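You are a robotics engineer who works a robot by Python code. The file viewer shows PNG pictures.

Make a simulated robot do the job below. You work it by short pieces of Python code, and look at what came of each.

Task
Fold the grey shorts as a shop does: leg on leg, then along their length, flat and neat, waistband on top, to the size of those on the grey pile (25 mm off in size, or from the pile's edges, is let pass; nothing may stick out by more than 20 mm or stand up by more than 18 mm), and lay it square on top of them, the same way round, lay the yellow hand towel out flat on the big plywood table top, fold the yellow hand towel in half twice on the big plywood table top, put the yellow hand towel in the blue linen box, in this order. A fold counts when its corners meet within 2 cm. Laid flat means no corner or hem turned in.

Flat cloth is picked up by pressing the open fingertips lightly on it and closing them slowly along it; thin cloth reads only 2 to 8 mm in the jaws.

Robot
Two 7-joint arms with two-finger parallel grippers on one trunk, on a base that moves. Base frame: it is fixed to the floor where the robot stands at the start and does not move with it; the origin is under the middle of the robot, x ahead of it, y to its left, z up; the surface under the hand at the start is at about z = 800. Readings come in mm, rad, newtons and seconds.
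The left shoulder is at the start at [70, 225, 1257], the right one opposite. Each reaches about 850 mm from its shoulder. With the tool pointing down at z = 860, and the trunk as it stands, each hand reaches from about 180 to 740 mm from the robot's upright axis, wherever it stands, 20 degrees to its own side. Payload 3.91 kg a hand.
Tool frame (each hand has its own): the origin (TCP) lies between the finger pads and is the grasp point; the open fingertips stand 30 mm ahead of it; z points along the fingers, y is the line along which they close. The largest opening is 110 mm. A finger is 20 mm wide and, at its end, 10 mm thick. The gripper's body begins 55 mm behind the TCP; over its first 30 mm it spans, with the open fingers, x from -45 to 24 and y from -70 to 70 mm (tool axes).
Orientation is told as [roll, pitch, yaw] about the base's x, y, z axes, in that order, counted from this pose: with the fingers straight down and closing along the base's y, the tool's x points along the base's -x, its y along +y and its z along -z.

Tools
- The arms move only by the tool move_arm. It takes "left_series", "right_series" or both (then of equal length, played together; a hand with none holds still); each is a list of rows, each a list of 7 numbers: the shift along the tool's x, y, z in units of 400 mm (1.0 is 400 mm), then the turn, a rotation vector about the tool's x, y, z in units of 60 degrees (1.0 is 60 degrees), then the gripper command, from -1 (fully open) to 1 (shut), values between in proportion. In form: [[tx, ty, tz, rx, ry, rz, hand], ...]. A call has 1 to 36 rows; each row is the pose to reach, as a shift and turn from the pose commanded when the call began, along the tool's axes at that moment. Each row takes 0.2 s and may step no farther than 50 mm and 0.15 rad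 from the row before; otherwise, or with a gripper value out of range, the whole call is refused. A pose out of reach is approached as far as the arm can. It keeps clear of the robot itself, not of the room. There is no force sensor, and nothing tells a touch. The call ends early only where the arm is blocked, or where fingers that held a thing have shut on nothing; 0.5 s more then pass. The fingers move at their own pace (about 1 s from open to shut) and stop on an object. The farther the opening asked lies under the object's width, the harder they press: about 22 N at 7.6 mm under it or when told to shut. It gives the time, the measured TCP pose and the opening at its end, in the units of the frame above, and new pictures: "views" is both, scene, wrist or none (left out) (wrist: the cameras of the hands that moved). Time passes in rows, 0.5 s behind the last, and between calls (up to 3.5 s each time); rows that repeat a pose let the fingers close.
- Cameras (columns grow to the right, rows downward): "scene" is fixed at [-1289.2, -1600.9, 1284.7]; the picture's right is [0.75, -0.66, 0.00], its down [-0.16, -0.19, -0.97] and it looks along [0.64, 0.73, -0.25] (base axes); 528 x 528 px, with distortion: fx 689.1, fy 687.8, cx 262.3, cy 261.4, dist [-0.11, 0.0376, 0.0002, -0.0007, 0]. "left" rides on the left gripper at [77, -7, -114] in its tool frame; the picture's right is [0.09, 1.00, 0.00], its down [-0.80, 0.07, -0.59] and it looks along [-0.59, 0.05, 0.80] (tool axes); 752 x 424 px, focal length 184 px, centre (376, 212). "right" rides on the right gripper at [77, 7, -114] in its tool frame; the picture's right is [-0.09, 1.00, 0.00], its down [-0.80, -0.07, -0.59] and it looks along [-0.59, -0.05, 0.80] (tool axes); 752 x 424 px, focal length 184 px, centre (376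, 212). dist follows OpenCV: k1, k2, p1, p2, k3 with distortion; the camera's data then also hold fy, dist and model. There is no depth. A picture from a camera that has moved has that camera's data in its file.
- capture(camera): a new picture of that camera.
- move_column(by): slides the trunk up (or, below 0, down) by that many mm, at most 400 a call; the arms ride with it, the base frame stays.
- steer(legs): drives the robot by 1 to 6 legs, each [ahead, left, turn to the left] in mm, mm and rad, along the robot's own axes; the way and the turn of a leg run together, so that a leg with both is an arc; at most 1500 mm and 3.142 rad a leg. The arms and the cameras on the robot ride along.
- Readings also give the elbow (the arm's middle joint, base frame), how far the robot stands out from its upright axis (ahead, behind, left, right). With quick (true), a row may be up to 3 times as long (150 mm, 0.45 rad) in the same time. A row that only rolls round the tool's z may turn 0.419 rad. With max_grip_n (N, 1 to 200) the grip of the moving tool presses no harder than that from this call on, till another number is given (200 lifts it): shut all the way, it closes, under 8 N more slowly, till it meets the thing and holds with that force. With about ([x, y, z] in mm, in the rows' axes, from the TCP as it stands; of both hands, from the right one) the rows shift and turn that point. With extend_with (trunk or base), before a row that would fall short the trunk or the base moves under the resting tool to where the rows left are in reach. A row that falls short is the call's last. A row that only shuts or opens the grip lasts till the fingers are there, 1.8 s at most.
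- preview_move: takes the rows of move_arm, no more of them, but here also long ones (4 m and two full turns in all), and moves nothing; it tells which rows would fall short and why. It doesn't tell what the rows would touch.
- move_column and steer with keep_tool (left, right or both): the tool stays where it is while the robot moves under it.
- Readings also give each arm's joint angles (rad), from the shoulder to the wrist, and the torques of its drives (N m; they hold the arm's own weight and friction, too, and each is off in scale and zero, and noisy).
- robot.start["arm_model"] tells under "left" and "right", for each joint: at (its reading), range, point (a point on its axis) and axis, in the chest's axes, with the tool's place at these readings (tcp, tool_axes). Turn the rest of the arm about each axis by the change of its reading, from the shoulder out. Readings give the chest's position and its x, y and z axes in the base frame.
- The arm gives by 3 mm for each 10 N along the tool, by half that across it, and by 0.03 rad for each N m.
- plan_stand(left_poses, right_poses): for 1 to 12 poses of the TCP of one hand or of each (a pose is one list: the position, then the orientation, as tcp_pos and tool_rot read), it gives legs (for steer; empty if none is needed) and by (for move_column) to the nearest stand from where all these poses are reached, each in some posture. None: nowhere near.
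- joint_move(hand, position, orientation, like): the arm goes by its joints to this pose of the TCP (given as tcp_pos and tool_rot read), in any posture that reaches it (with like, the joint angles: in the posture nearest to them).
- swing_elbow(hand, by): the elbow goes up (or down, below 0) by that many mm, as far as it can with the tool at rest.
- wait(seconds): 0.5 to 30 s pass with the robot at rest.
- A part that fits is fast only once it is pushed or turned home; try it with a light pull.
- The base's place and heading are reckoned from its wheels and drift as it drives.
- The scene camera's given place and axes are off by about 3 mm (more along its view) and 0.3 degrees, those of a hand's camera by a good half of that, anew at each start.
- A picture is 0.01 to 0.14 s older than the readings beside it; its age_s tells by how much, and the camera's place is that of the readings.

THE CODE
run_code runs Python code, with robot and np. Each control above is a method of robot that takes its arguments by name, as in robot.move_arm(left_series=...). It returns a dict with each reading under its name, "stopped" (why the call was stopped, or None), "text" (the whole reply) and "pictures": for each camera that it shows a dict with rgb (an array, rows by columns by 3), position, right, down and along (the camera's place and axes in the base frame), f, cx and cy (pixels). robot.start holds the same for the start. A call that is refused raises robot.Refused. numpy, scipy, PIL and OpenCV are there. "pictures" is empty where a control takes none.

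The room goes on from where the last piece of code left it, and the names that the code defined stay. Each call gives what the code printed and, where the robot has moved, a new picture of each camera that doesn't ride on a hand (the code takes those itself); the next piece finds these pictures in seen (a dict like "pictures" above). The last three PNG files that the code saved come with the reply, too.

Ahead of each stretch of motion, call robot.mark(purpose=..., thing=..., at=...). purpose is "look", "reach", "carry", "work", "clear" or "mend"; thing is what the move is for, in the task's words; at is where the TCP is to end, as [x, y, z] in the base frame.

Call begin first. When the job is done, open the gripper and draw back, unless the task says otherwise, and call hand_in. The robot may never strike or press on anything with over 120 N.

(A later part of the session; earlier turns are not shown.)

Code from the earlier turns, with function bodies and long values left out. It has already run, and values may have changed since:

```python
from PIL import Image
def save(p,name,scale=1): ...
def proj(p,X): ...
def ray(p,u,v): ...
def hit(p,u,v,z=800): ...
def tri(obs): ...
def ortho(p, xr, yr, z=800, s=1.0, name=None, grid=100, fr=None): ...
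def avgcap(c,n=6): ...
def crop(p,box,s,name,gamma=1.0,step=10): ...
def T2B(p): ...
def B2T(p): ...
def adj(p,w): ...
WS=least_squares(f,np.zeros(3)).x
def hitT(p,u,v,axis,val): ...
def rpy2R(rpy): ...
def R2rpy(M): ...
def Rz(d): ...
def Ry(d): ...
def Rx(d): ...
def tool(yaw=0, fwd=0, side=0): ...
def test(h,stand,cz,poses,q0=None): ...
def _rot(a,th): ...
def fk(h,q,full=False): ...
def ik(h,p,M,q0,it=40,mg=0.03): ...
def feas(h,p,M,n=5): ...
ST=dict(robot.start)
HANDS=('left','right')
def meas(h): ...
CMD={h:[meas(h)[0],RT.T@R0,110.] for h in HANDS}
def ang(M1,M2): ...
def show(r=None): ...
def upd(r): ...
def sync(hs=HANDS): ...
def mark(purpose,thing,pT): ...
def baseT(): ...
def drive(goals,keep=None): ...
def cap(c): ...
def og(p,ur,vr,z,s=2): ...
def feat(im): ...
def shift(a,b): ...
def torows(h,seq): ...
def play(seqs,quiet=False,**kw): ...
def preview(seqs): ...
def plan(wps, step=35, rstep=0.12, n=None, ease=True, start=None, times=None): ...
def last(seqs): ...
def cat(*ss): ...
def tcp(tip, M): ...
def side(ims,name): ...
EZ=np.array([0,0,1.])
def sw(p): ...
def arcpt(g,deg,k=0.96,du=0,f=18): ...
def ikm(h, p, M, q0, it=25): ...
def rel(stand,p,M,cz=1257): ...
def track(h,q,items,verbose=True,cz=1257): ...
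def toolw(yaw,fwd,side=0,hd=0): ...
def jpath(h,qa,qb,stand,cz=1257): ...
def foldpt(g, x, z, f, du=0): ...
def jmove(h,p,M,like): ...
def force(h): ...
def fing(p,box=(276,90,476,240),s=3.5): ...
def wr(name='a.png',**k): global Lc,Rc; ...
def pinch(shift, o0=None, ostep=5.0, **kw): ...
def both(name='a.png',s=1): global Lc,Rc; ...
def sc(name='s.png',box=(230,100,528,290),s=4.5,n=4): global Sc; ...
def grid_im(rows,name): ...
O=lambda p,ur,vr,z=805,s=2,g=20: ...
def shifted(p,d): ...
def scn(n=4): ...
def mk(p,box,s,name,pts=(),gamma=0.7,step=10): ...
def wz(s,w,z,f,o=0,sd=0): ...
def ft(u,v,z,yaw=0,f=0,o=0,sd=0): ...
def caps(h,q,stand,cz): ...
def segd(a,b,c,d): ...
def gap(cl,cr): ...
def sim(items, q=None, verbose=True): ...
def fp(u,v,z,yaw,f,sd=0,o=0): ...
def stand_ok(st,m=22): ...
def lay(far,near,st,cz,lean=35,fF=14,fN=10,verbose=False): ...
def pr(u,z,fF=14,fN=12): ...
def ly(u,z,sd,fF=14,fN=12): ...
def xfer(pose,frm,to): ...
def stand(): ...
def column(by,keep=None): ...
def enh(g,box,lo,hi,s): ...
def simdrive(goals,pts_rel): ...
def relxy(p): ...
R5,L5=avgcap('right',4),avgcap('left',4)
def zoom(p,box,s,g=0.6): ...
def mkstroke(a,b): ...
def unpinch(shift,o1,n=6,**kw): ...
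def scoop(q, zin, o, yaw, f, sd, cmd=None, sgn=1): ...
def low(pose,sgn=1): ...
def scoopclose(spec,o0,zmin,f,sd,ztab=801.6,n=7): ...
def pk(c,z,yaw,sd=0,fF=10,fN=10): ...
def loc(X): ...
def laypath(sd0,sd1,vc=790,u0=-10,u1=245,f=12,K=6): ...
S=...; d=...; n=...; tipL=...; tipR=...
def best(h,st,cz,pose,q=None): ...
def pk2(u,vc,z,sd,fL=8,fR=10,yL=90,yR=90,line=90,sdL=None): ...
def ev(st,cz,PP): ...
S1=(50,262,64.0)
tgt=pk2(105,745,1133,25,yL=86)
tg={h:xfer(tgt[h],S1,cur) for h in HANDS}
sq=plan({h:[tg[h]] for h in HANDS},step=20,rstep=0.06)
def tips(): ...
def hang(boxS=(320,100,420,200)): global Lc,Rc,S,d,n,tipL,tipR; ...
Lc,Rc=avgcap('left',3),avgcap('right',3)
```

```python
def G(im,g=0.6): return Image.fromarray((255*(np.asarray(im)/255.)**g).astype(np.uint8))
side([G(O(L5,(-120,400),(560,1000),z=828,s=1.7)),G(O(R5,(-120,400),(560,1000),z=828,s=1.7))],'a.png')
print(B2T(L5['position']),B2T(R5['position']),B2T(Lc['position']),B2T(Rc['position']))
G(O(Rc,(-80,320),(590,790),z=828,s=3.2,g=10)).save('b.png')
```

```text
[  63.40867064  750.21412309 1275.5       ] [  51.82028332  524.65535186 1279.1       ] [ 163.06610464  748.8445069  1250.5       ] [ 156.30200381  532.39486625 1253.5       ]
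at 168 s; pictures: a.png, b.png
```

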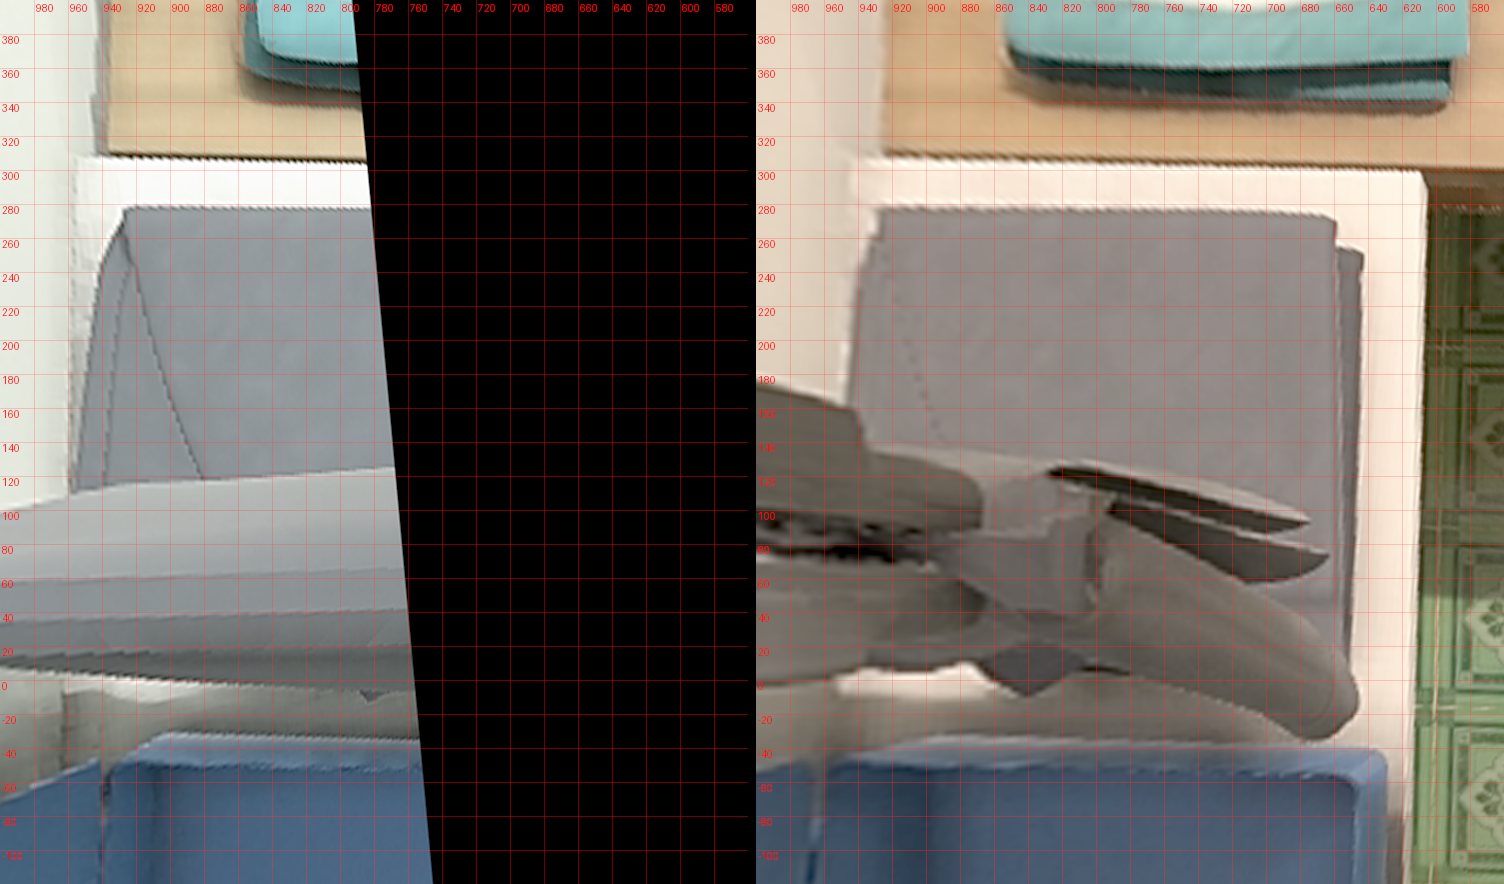

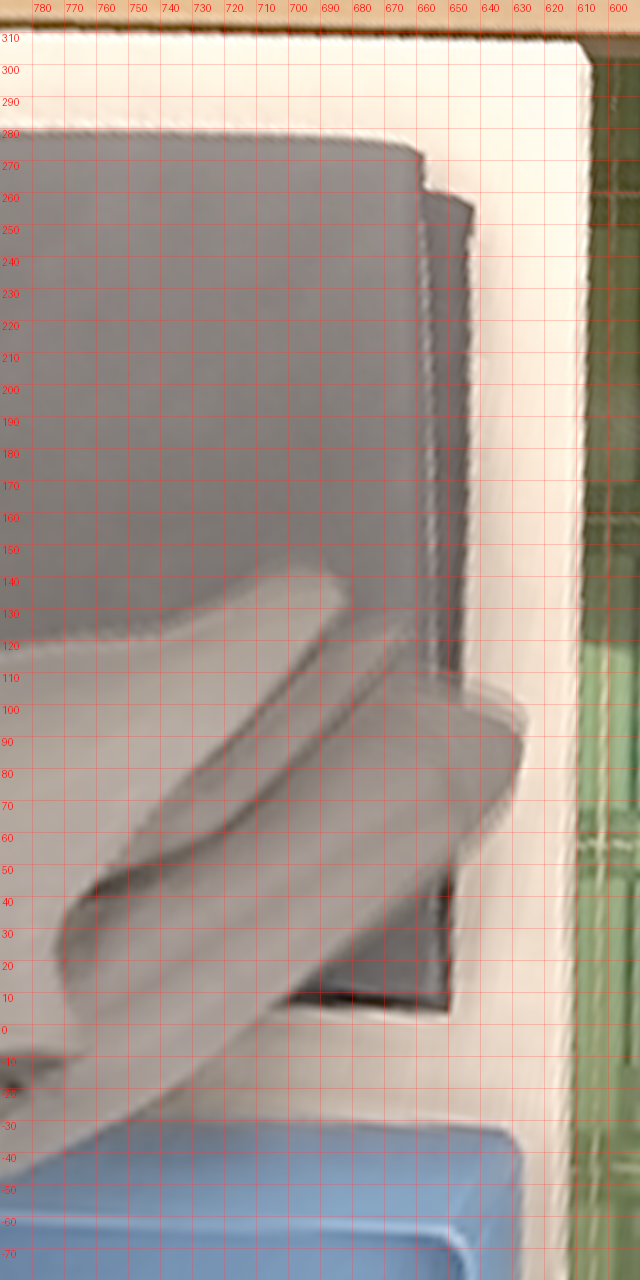

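```python
VC=787
W=[pk2(40,778,1122,25,yL=86),pk2(4,VC,1090,25,yL=86),pk2(-5,VC,1060,25,yL=86),pk2(-5,VC,1032,25,yL=86)]
sqa=plan({h:[w[h] for w in W] for h in HANDS},step=22)
W2=[pk2(3,VC,1021,25,yL=86),pk2(26,VC,1013,25,yL=86),pk2(51,VC,1005,25,yL=86),pk2(76,VC,994,25,yL=86),pk2(110,VC,966,25,yL=86)]
sqb=plan({h:[w[h] for w in W2] for h in HANDS},step=14,start=last(sqa))
print(len(sqa['left']),len(sqb['left']))
r=preview(cat(sqa,sqb))
cz=ST['chest position'][2]
sim([(stand(),cz,{h:s[h][i] for h in HANDS}) for s in (sqa,sqb) for i in range(1,len(s['left']),3)])
```

```text
11 12
preview: every row is in reach
   l [ 2.   0.1 -2.4  1.2 -1.4  0.4  2.8] 0.11 r [ 1.5  0.2 -1.6  1.8 -1.1 -0.   2.7] 0.29 gap 60 wall 76
   l [ 1.9  0.3 -2.4  1.3 -1.4  0.3  2.8] 0.1 r [ 1.5  0.  -1.6  1.6 -1.1 -0.1  2.7] 0.31 gap 60 wall 54
   l [ 1.8  0.4 -2.4  1.3 -1.3  0.2  2.7] 0.13 r [ 1.3 -0.1 -1.6  1.5 -1.1 -0.2  2.6] 0.32 gap 60 wall 46
   l [ 1.7  0.4 -2.3  1.2 -1.3  0.1  2.7] 0.16 r [ 1.2 -0.1 -1.6  1.4 -1.  -0.2  2.5] 0.31 gap 60 wall 46
   l [ 1.7  0.4 -2.3  1.1 -1.3  0.1  2.7] 0.16 r [ 1.2 -0.1 -1.6  1.4 -1.  -0.2  2.5] 0.34 gap 61 wall 46
   l [ 1.6  0.2 -2.3  1.  -1.3  0.1  2.7] 0.16 r [ 1.2  0.  -1.6  1.4 -1.  -0.2  2.4] 0.44 gap 60 wall 46
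   l [ 1.5  0.1 -2.3  0.8 -1.3  0.2  2.7] 0.14 r [ 1.2  0.1 -1.7  1.5 -0.9 -0.2  2.4] 0.52 gap 60 wall 46
   l [ 1.4 -0.1 -2.4  0.5 -1.3  0.2  2.6] 0.13 r [ 1.2  0.2 -1.7  1.5 -0.9 -0.2  2.3] 0.54 gap 57 wall 46
at 170 s; pictures: scene
```

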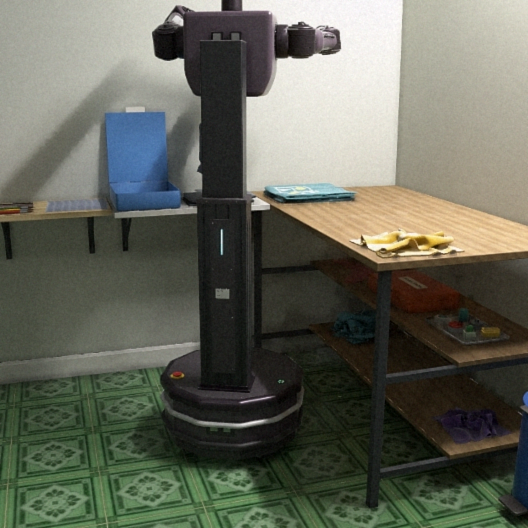

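```python
a=mk(Lc,(380,110,580,250),4,'a.png'); b=mk(L5,(380,110,580,250),4,'b.png'); side([a,b],'a.png')
S=adj(avgcap('scene',3),WS); mk(S,(90,95,200,215),7,'b.png')
print(hitT(Lc,468,229,1,950),hitT(Lc,468,229,2,1180))
```

```text
[ -27.33602569  950.         1156.34157875] [  20.50477014  899.45729411 1180.        ]
at 170 s; pictures: a.png, b.png
```

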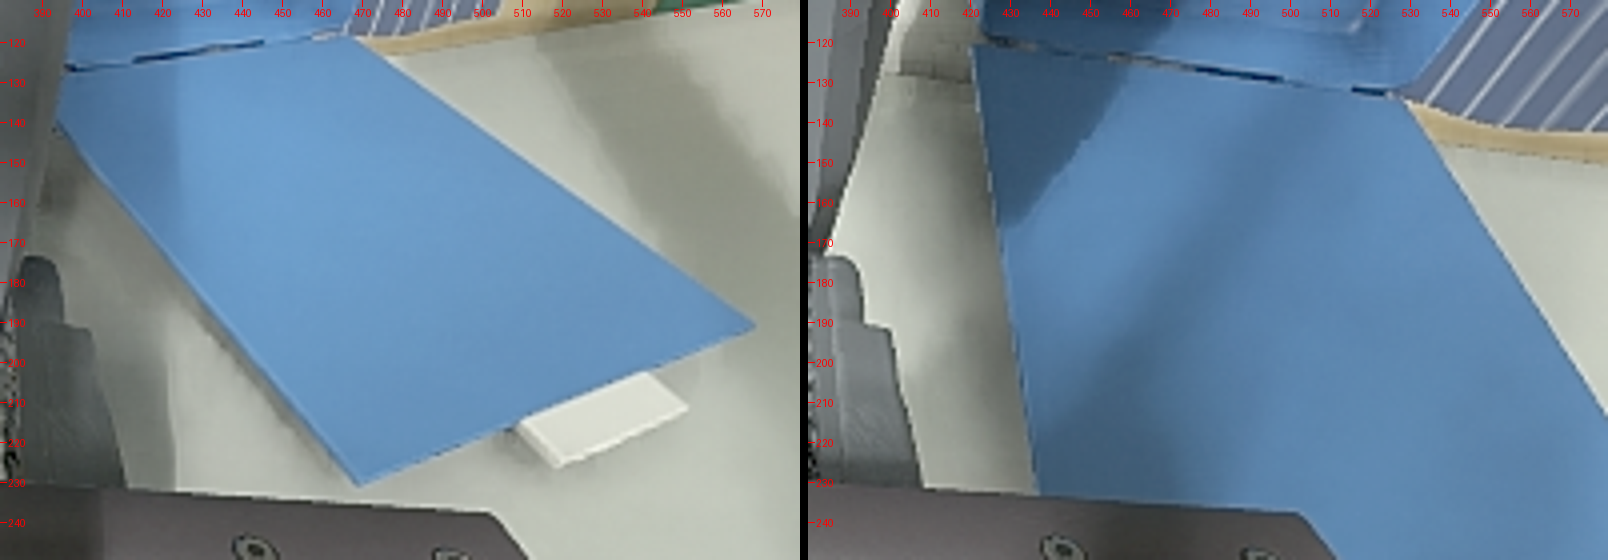

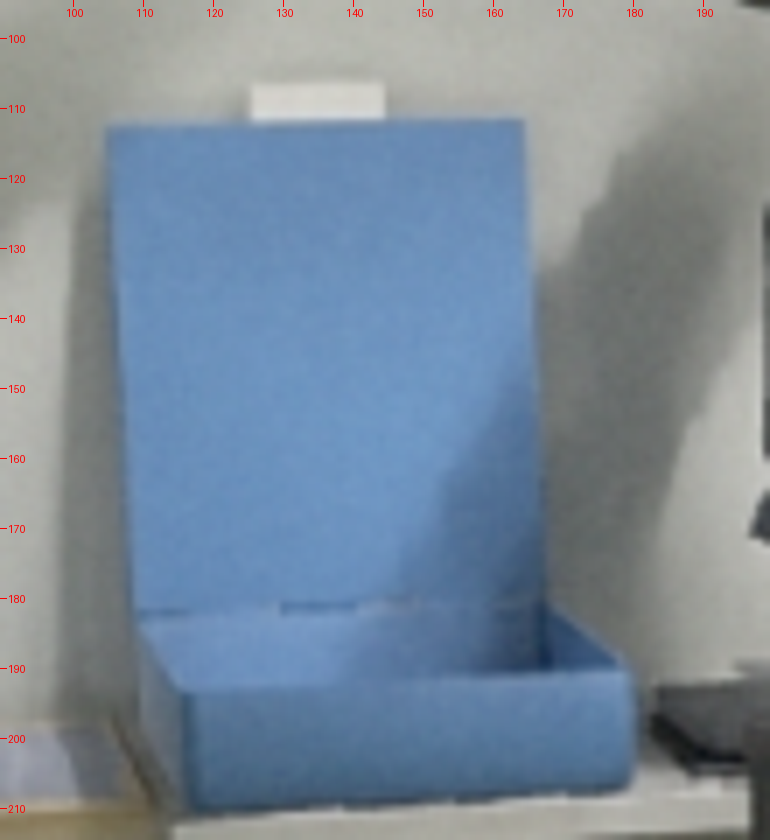

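```python
mark('carry','grey shorts',pk2(250,VC,838,35)['right'][0])
play(sqa)
def lookp(name='a.png',boxR=(250,30,450,200),boxL=(250,30,450,200),s=4):
    global Lc,Rc
    Lc,Rc=avgcap('left',3),avgcap('right',3)
    a=mk(Rc,boxR,s,'t.png'); b=mk(Lc,boxL,s,'t.png'); side([b.rotate(180),a.rotate(180)],name)
lookp('a.png')
side([G(O(Lc,(-100,320),(600,1000),z=828,s=1.9),.7),G(O(Rc,(-100,320),(600,1000),z=828,s=1.9),.7)],'b.png')
```

```text
t 172.2 stopped: None | base T [ 51.4 257. ] 64.0 chest z 1415.0
  left [   7.4  888.4 1060. ] err [ 0.1 -1.3  1.1] [-0. -0. -0.] open 8.0 q [ 1.78  0.39 -2.38  1.31 -1.28  0.1   2.8 ] elb [ -91.  716. 1459.]
  right [   7.5  672.3 1059.4] err [ 0.  -1.8  0.6] [-0.2  0.2  0.1] open 7.3 q [ 1.4  -0.08 -1.8   1.52 -0.87 -0.13  2.69] elb [ 372.  506. 1362.]
at 173 s; pictures: scene, t.png, a.png, b.png
```

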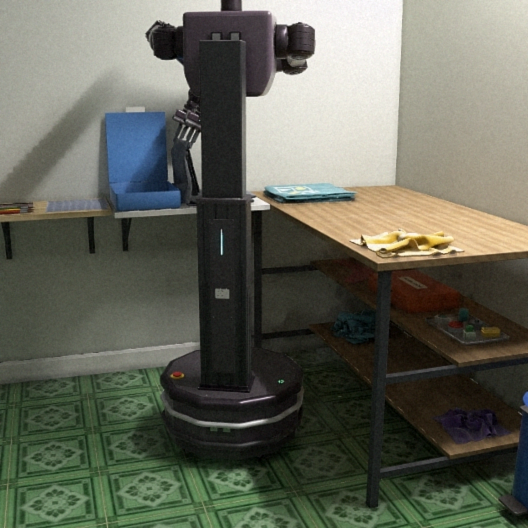

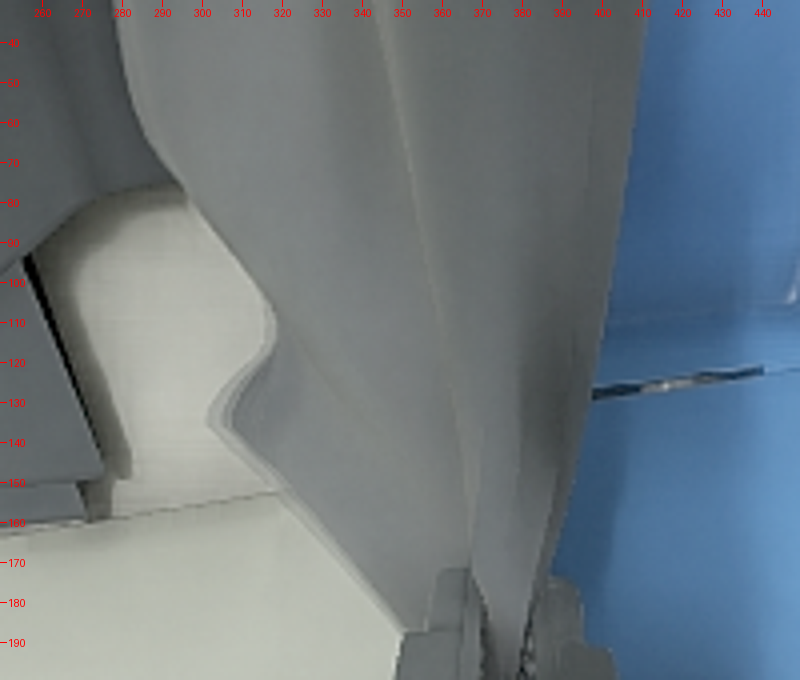

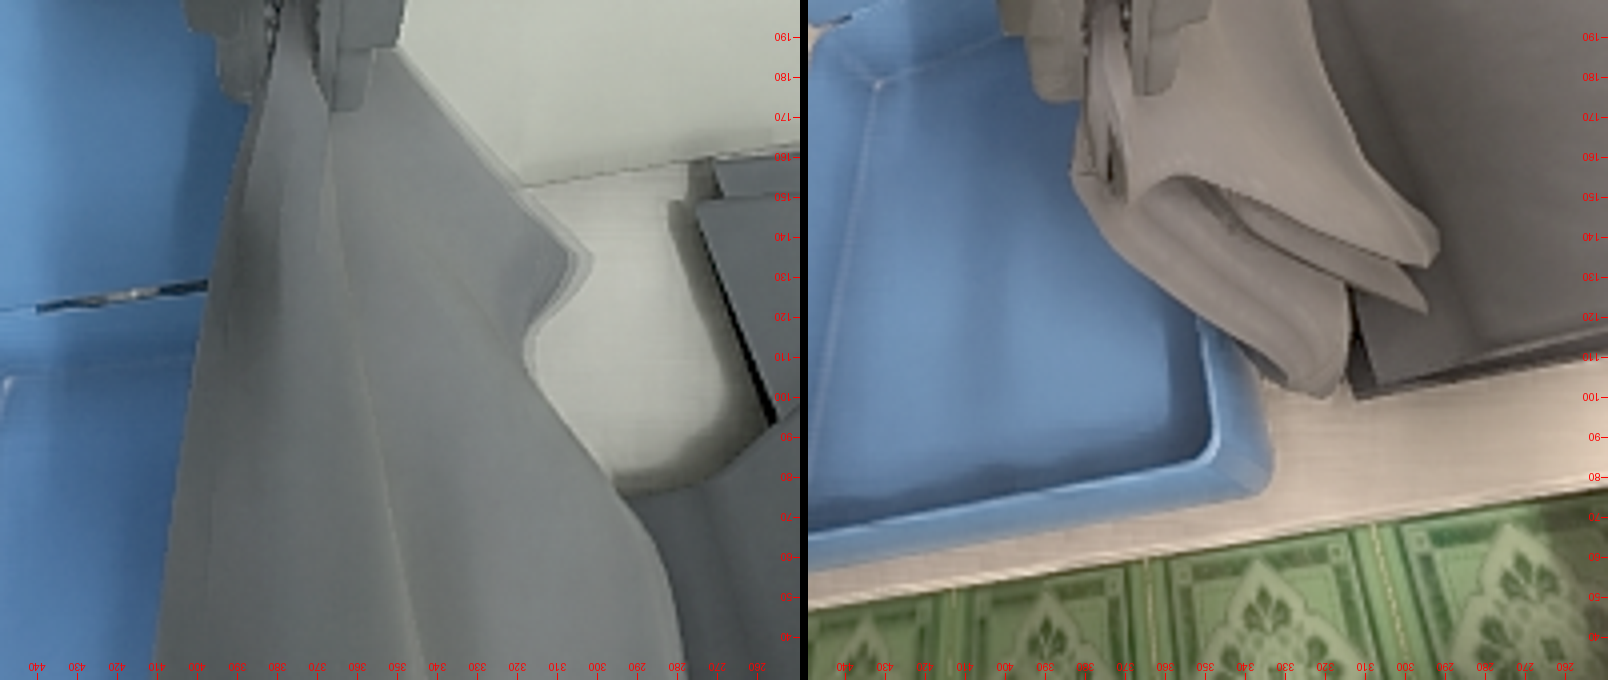

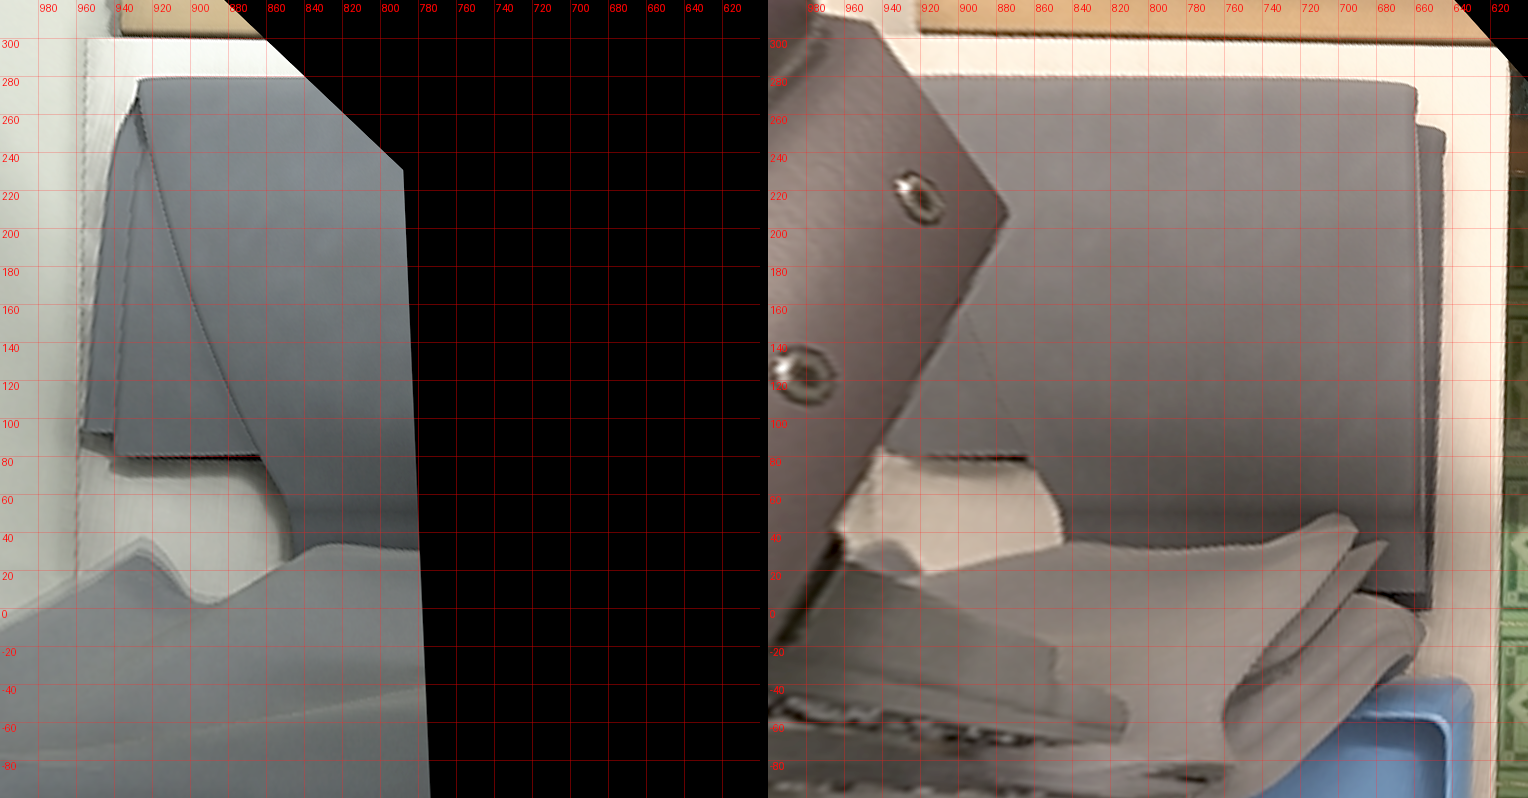

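```python
W2=[pk2(-2,VC,1019,25,yL=86),pk2(20,VC,1011,25,yL=86),pk2(47,VC,1003,25,yL=86),pk2(74,VC,992,25,yL=86),pk2(108,VC,966,25,yL=86)]
sqb=plan({h:[w[h] for w in W2] for h in HANDS},step=14)
play(sqb)
lookp('a.png',boxR=(290,20,490,200),boxL=(290,20,490,200))
side([G(O(Lc,(-100,320),(600,1000),z=828,s=1.9),.7),G(O(Rc,(-100,320),(600,1000),z=828,s=1.9),.7)],'b.png')
S=adj(avgcap('scene',3),WS); mk(S,(160,130,220,215),9,'t.png')
```

```text
t 176.2 stopped: None | base T [ 51.4 257. ] 64.0 chest z 1414.7
  left [123.5 889.  993.1] err [ 3.2 -0.7  0.2] [-0.1  0.1  0. ] open 8.0 q [ 1.44 -0.04 -2.36  0.62 -1.32  0.22  2.67] elb [  32.  674. 1363.]
  right [121.7 671.8 993.2] err [ 1.2 -2.3  0.4] [-0.2  0.2  0.1] open 7.3 q [ 1.35  0.19 -1.93  1.56 -0.72 -0.07  2.46] elb [ 444.  469. 1344.]
at 176 s; pictures: scene, a.png, b.png, t.png
```

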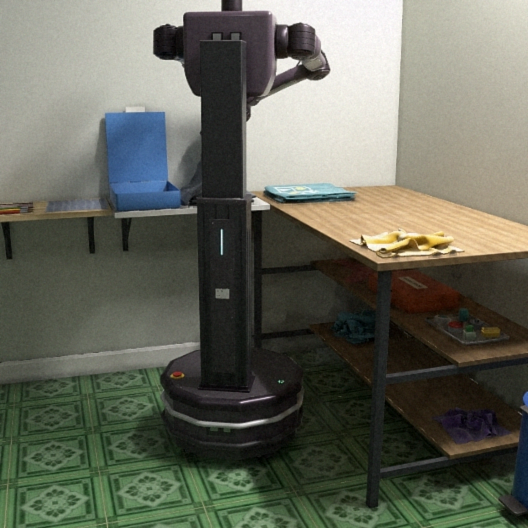

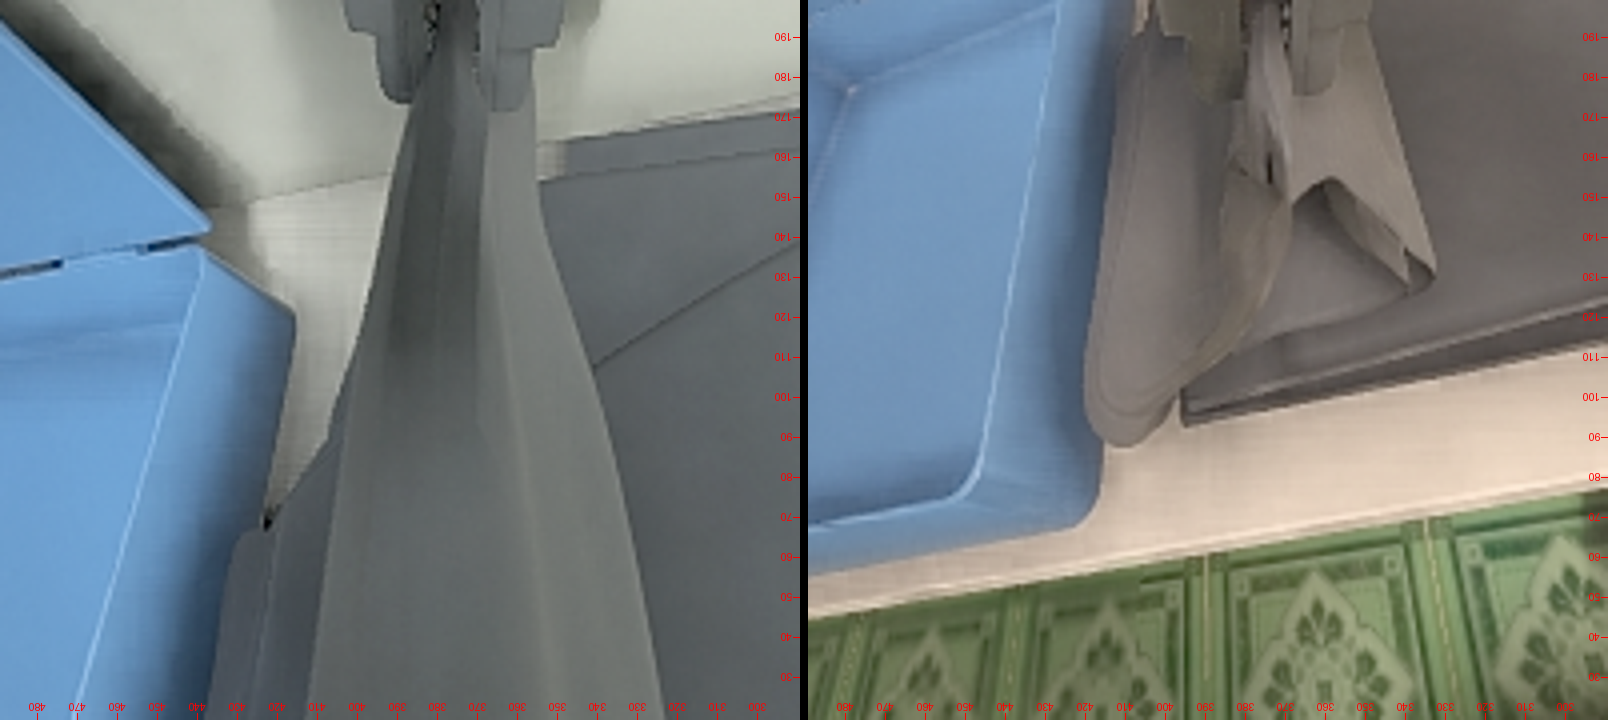

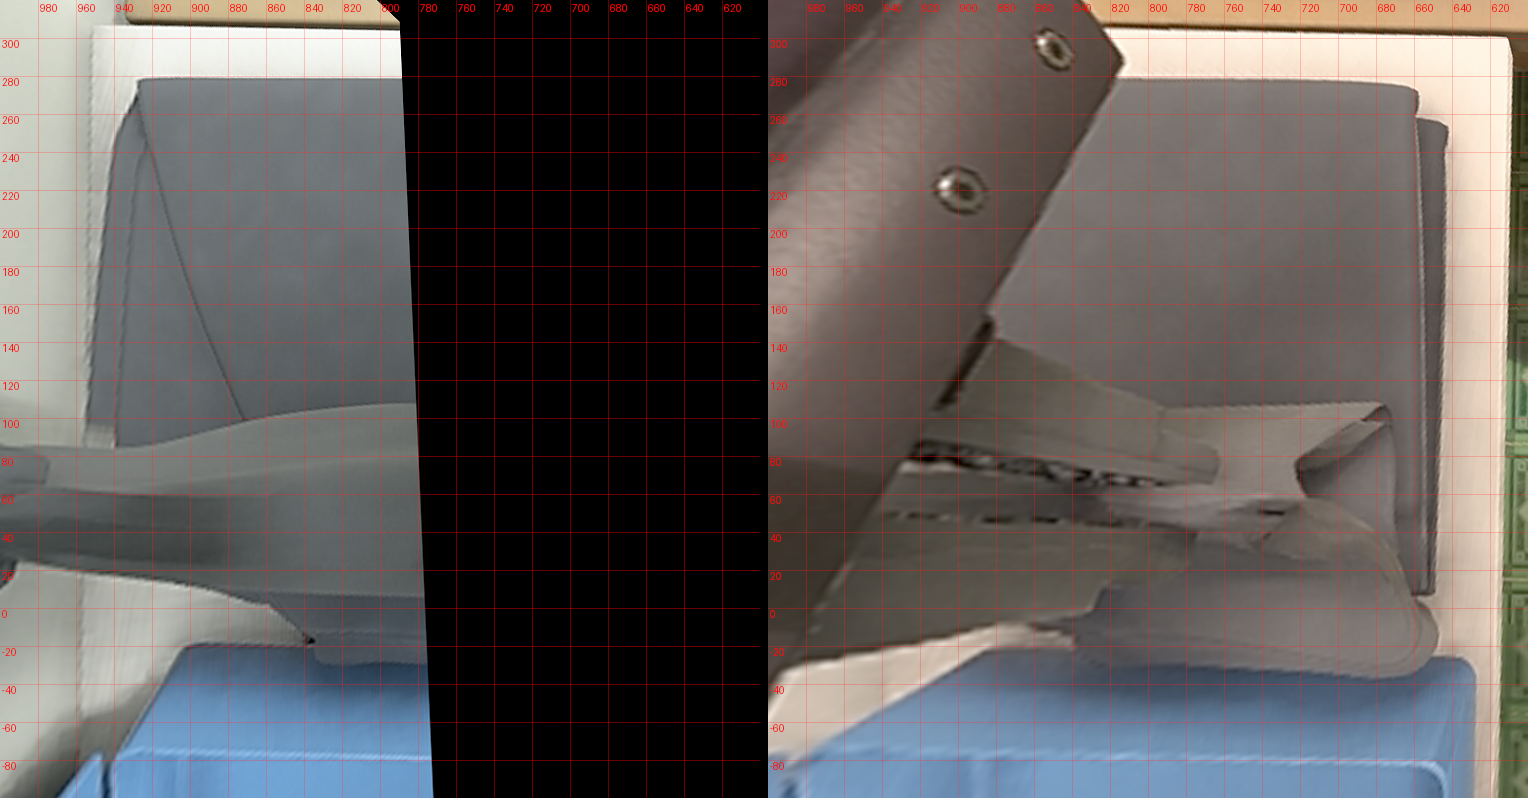

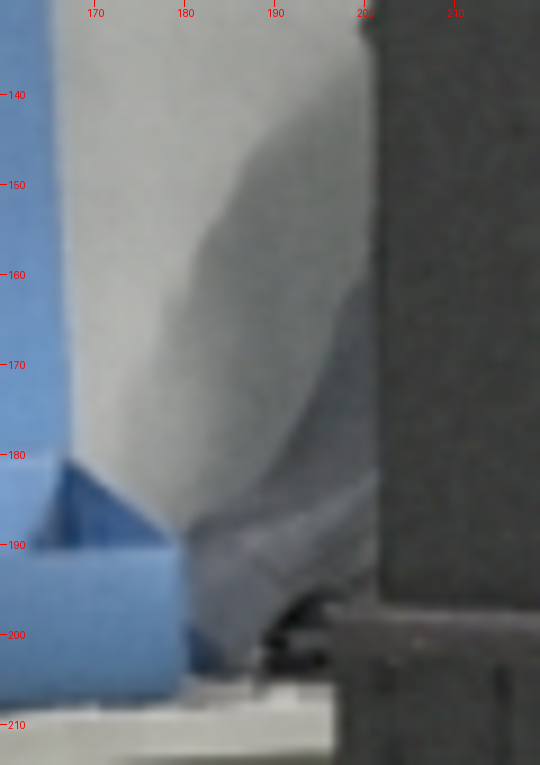

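```python
PB=[pk2(108,VC,966,25,yL=86),pk2(180,VC,900,30,yL=86),pk2(255,VC,838,36,yL=86)]
res=[]
for su in (190,215,230):
  for sv in (300,320,340):
    for hd in (61,64,67):
      if not stand_ok((su,sv,hd),18): continue
      for cz in (1300,1330,1360):
        res.append((*ev((su,sv,hd),cz,PB),su,sv,hd,cz))
res.sort(key=lambda x:-x[0]); print(*res[:10],sep='\n'); print(ST['stands out'])
```

```text
(np.float64(0.07), array([0.1 , 0.07, 0.07]), array([0.24, 0.54, 0.73]), 230, 340, 64, 1360)
(np.float64(0.06), array([0.11, 0.07, 0.06]), array([0.19, 0.49, 0.69]), 215, 320, 61, 1330)
(np.float64(0.06), array([0.14, 0.1 , 0.08]), array([0.16, 0.45, 0.65]), 230, 320, 61, 1360)
(np.float64(0.06), array([0.11, 0.08, 0.06]), array([0.19, 0.49, 0.67]), 230, 320, 64, 1300)
(np.float64(0.05), array([0.1 , 0.1 , 0.05]), array([0.16, 0.45, 0.65]), 215, 300, 61, 1300)
(np.float64(0.05), array([0.09, 0.05, 0.06]), array([0.18, 0.49, 0.66]), 215, 320, 61, 1300)
(np.float64(0.05), array([0.07, 0.05, 0.07]), array([0.23, 0.52, 0.72]), 215, 340, 61, 1360)
(np.float64(0.05), array([0.11, 0.07, 0.08]), array([0.15, 0.45, 0.67]), 230, 320, 61, 1330)
(np.float64(0.05), array([0.13, 0.1 , 0.05]), array([0.2, 0.5, 0.7]), 230, 320, 64, 1330)
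(np.float64(0.05), array([0.08, 0.05, 0.09]), array([0.19, 0.48, 0.69]), 230, 340, 61, 1360)
[660.0, 260.0, 290.0, 330.0]
at 176 s; pictures: none, as the robot has not moved
```

```python
keepCMD={h:[CMD[h][0].copy(),CMD[h][1].copy(),CMD[h][2]] for h in HANDS}
r=drive([(222,325,62.5)],keep='both'); print(r['text'][:300])
if not r['stopped']:
    r=column(-85,keep='both'); print(r['text'][:200])
Lc,Rc=avgcap('left',3),avgcap('right',3)
side([G(O(Lc,(-100,320),(600,1000),z=828,s=1.9),.7),G(O(Rc,(-100,320),(600,1000),z=828,s=1.9),.7)],'b.png')
```

```text
[[137.50351544857207, -121.79877366925973, -0.02659494546223984]]
t 180.8 stopped: None | base T [222.  327.5] 62.7 chest z 1415.8
  left [121.5 887.8 994.5] err [ 3.2 -0.7  0.2] [-0.1  0.1  0. ] open 8.0 q [ 1.65  0.66 -2.32  1.6  -1.25 -0.2   2.92] elb [  17.  790. 1422.]
  right [121.8 671.3 992.8] err [ 1.2 -2.3  0.4] [-0.2  0.2  0.1] open 7.3 q [ 1.22 -0.22 -1.92  1.5  -0.78 -0.33  2.71] elb [ 503.  563. 1311.]
clock: 180.8
left_tcp_pos: [458.7, 769.8, 994.5]
left_tool_rot: [0.435, -0.131, 1.037]
left_opening: 8.0
left_joint angles: [1.649, 0.656, -2.323, 1.604, -1.251, -0.201, 2.916]
left_joint torques: [15.06, -1.05, 5.68, -0.77, -1.0, -0.24, 0.06]
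left_elbow: [324.0, 721.0, 1422.0]
right_tcp_pos: [374.4
t 182.8 stopped: None | base T [222.  327.6] 62.7 chest z 1331.7
  left [122.1 887.9 994.7] err [ 3.8 -0.7  0.4] [-0.1  0.2  0. ] open 8.0 q [ 1.85  0.74 -2.28  1.76 -1.42 -0.13  2.92] elb [  -9.  782. 1382.]
  right [122.5 672.  993.4] err [ 1.9 -1.7  1. ] [-0.2  0.2  0.1] open 7.3 q [ 1.35 -0.21 -1.74  1.64 -0.98 -0.29  2.86] elb [ 513.  573. 1266.]
clock: 182.8
left_tcp_pos: [459.3, 769.6, 994.7]
left_tool_rot: [0.436, -0.131, 1.037]
left_opening: 8.0
left_joint angles: [1.847, 0.738, -2.281, 1.758, -1.415, -0.126, 2.925]
left_joint torques: [14
at 183 s; pictures: scene, b.png
```

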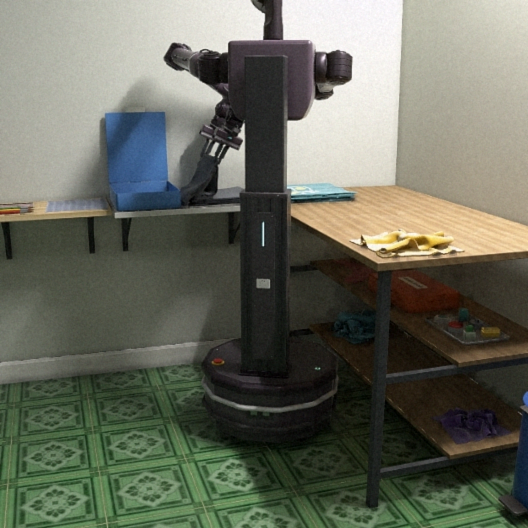

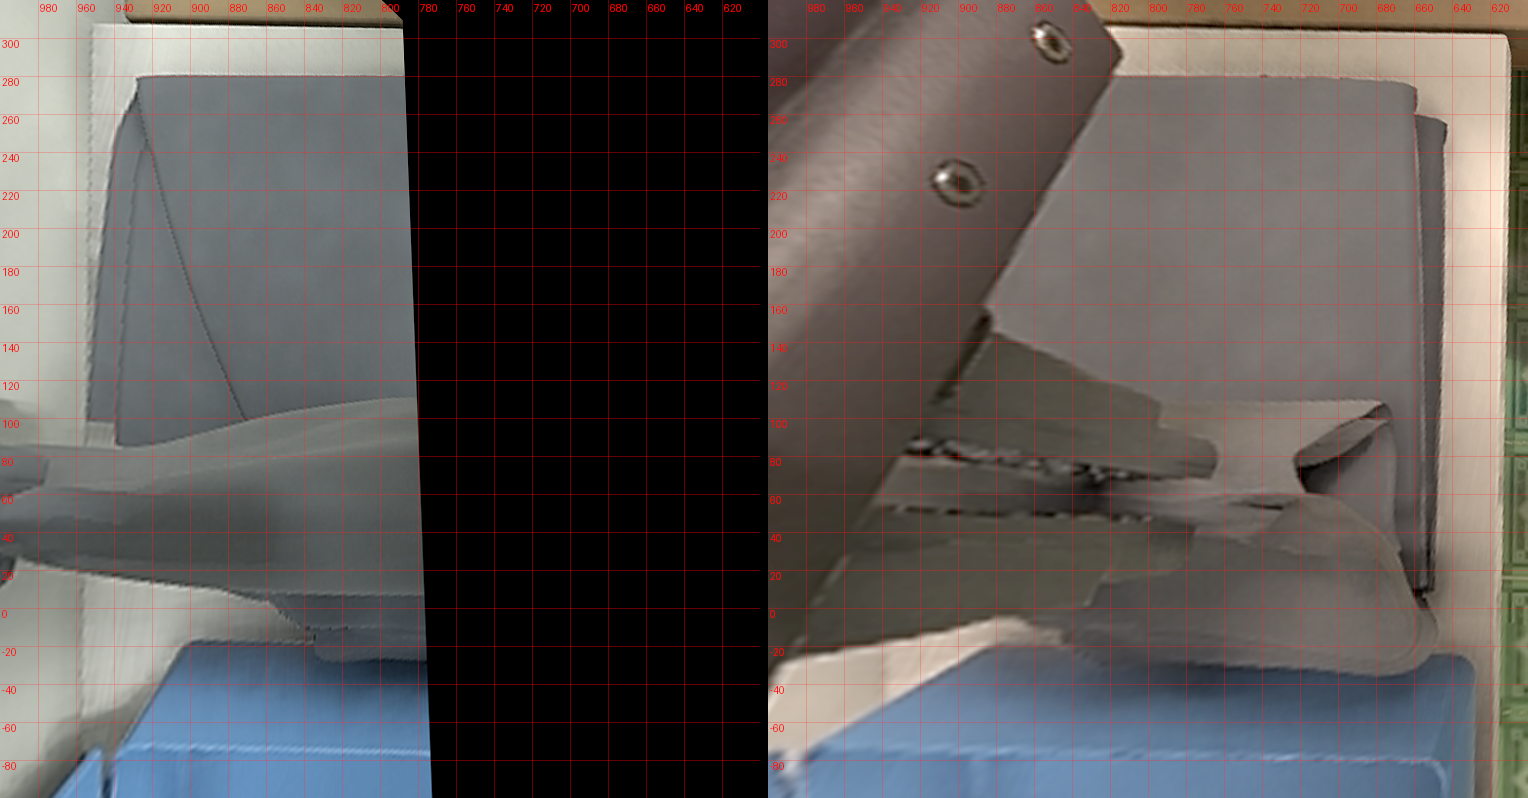

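```python
S=adj(avgcap('scene',6),WS); mk(S,(170,140,250,220),12,'a.png',gamma=0.5)
for h in HANDS: CMD[h]=[keepCMD[h][0].copy(),keepCMD[h][1].copy(),0]
W3=[pk2(150,VC,930,27,yL=86),pk2(195,VC,888,31,yL=86),pk2(228,VC,860,34,yL=86)]
sqc=plan({h:[w[h] for w in W3] for h in HANDS},step=16)
W4=[pk2(250,VC,843,36,yL=86),pk2(256,VC,841,36,yL=86)]
sqd=plan({h:[w[h] for w in W4] for h in HANDS},step=10,start=last(sqc))
r=preview(cat(sqc,sqd))
sim([(stand(),1331,{h:s[h][i] for h in HANDS}) for s in (sqc,sqd) for i in range(1,len(s['left']),3)])
```

```text
preview: every row is in reach
   l [ 1.8  0.6 -2.3  1.6 -1.4 -0.1  2.9] 0.09 r [ 1.1 -0.1 -1.6  1.6 -1.1 -0.4  2.6] 0.27 gap 60 wall 46
   l [ 1.7  0.5 -2.3  1.5 -1.4 -0.1  2.9] 0.07 r [ 1.  -0.  -1.6  1.6 -1.  -0.4  2.5] 0.39 gap 60 wall 46
   l [ 1.6  0.3 -2.3  1.3 -1.4 -0.   2.9] 0.06 r [ 1.   0.1 -1.6  1.6 -0.9 -0.4  2.3] 0.53 gap 60 wall 47
   l [ 1.5  0.2 -2.3  1.1 -1.4  0.   2.9] 0.08 r [ 0.9  0.2 -1.6  1.6 -0.8 -0.3  2.2] 0.62 gap 59 wall 47
   l [ 1.4 -0.  -2.4  0.9 -1.4  0.1  2.9] 0.09 r [ 0.9  0.3 -1.6  1.6 -0.8 -0.3  2.1] 0.67 gap 59 wall 47
   l [ 1.3 -0.1 -2.5  0.6 -1.4  0.2  2.8] 0.07 r [ 0.9  0.3 -1.6  1.6 -0.8 -0.2  2. ] 0.69 gap 59 wall 48
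at 183 s; pictures: scene, a.png
```

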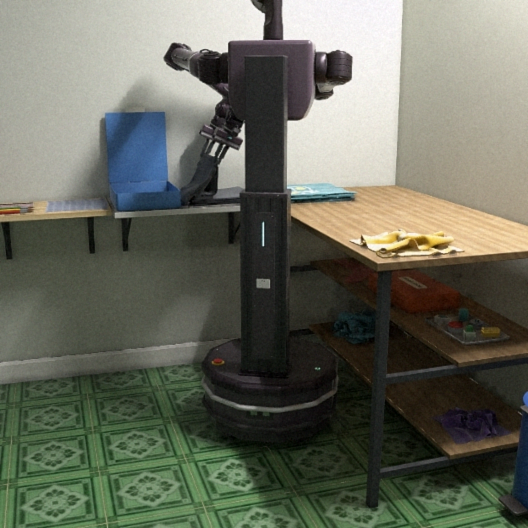

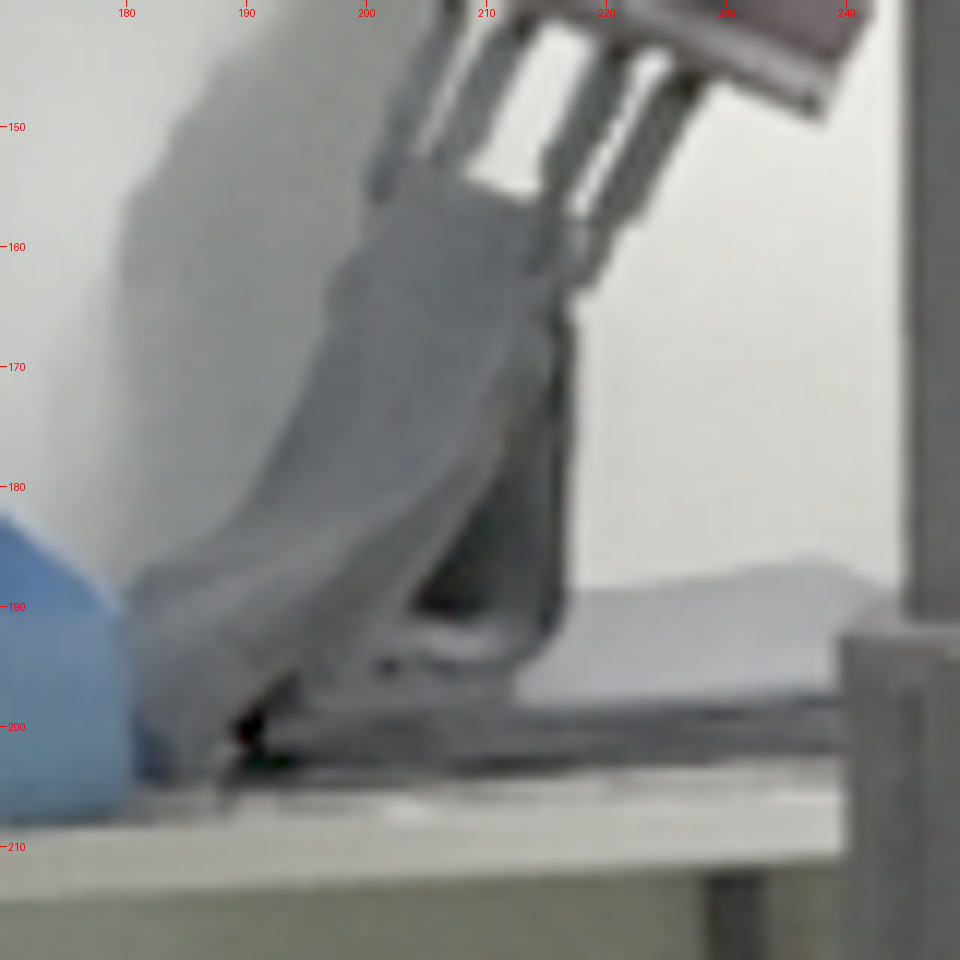

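```python
play(sqc)
def look2(ur=(-60,320),vr=(600,1000),z=835,box=(170,165,250,215)):
    global Lc,Rc,S
    Lc,Rc=avgcap('left',3),avgcap('right',3)
    side([G(O(Lc,ur,vr,z=z,s=1.9),.7),G(O(Rc,ur,vr,z=z,s=1.9),.7)],'b.png')
    S=adj(avgcap('scene',6),WS); mk(S,box,14,'a.png',gamma=0.5)
look2()
side([Image.fromarray(p['rgb']).crop((326,0,752,260)).resize((852,520),Image.BICUBIC).rotate(180) for p in (Lc,Rc)],'c.png')
```

```text
t 186.6 stopped: None | base T [222.  327.6] 62.7 chest z 1331.2
  left [246.9 886.8 887.2] err [ 2.7 -2.6  2.6] [ 0.3 -0.4 -0.2] open 8.0 q [ 1.45  0.13 -2.27  1.05 -1.43 -0.02  2.93] elb [ 171.  766. 1282.]
  right [247.2 671.7 884.9] err [ 2.7 -2.4  0.4] [ 0.1 -0.   0. ] open 7.4 q [ 1.14  0.26 -1.88  1.68 -0.6  -0.2   2.35] elb [ 629.  494. 1202.]
at 187 s; pictures: scene, b.png, a.png, c.png
```

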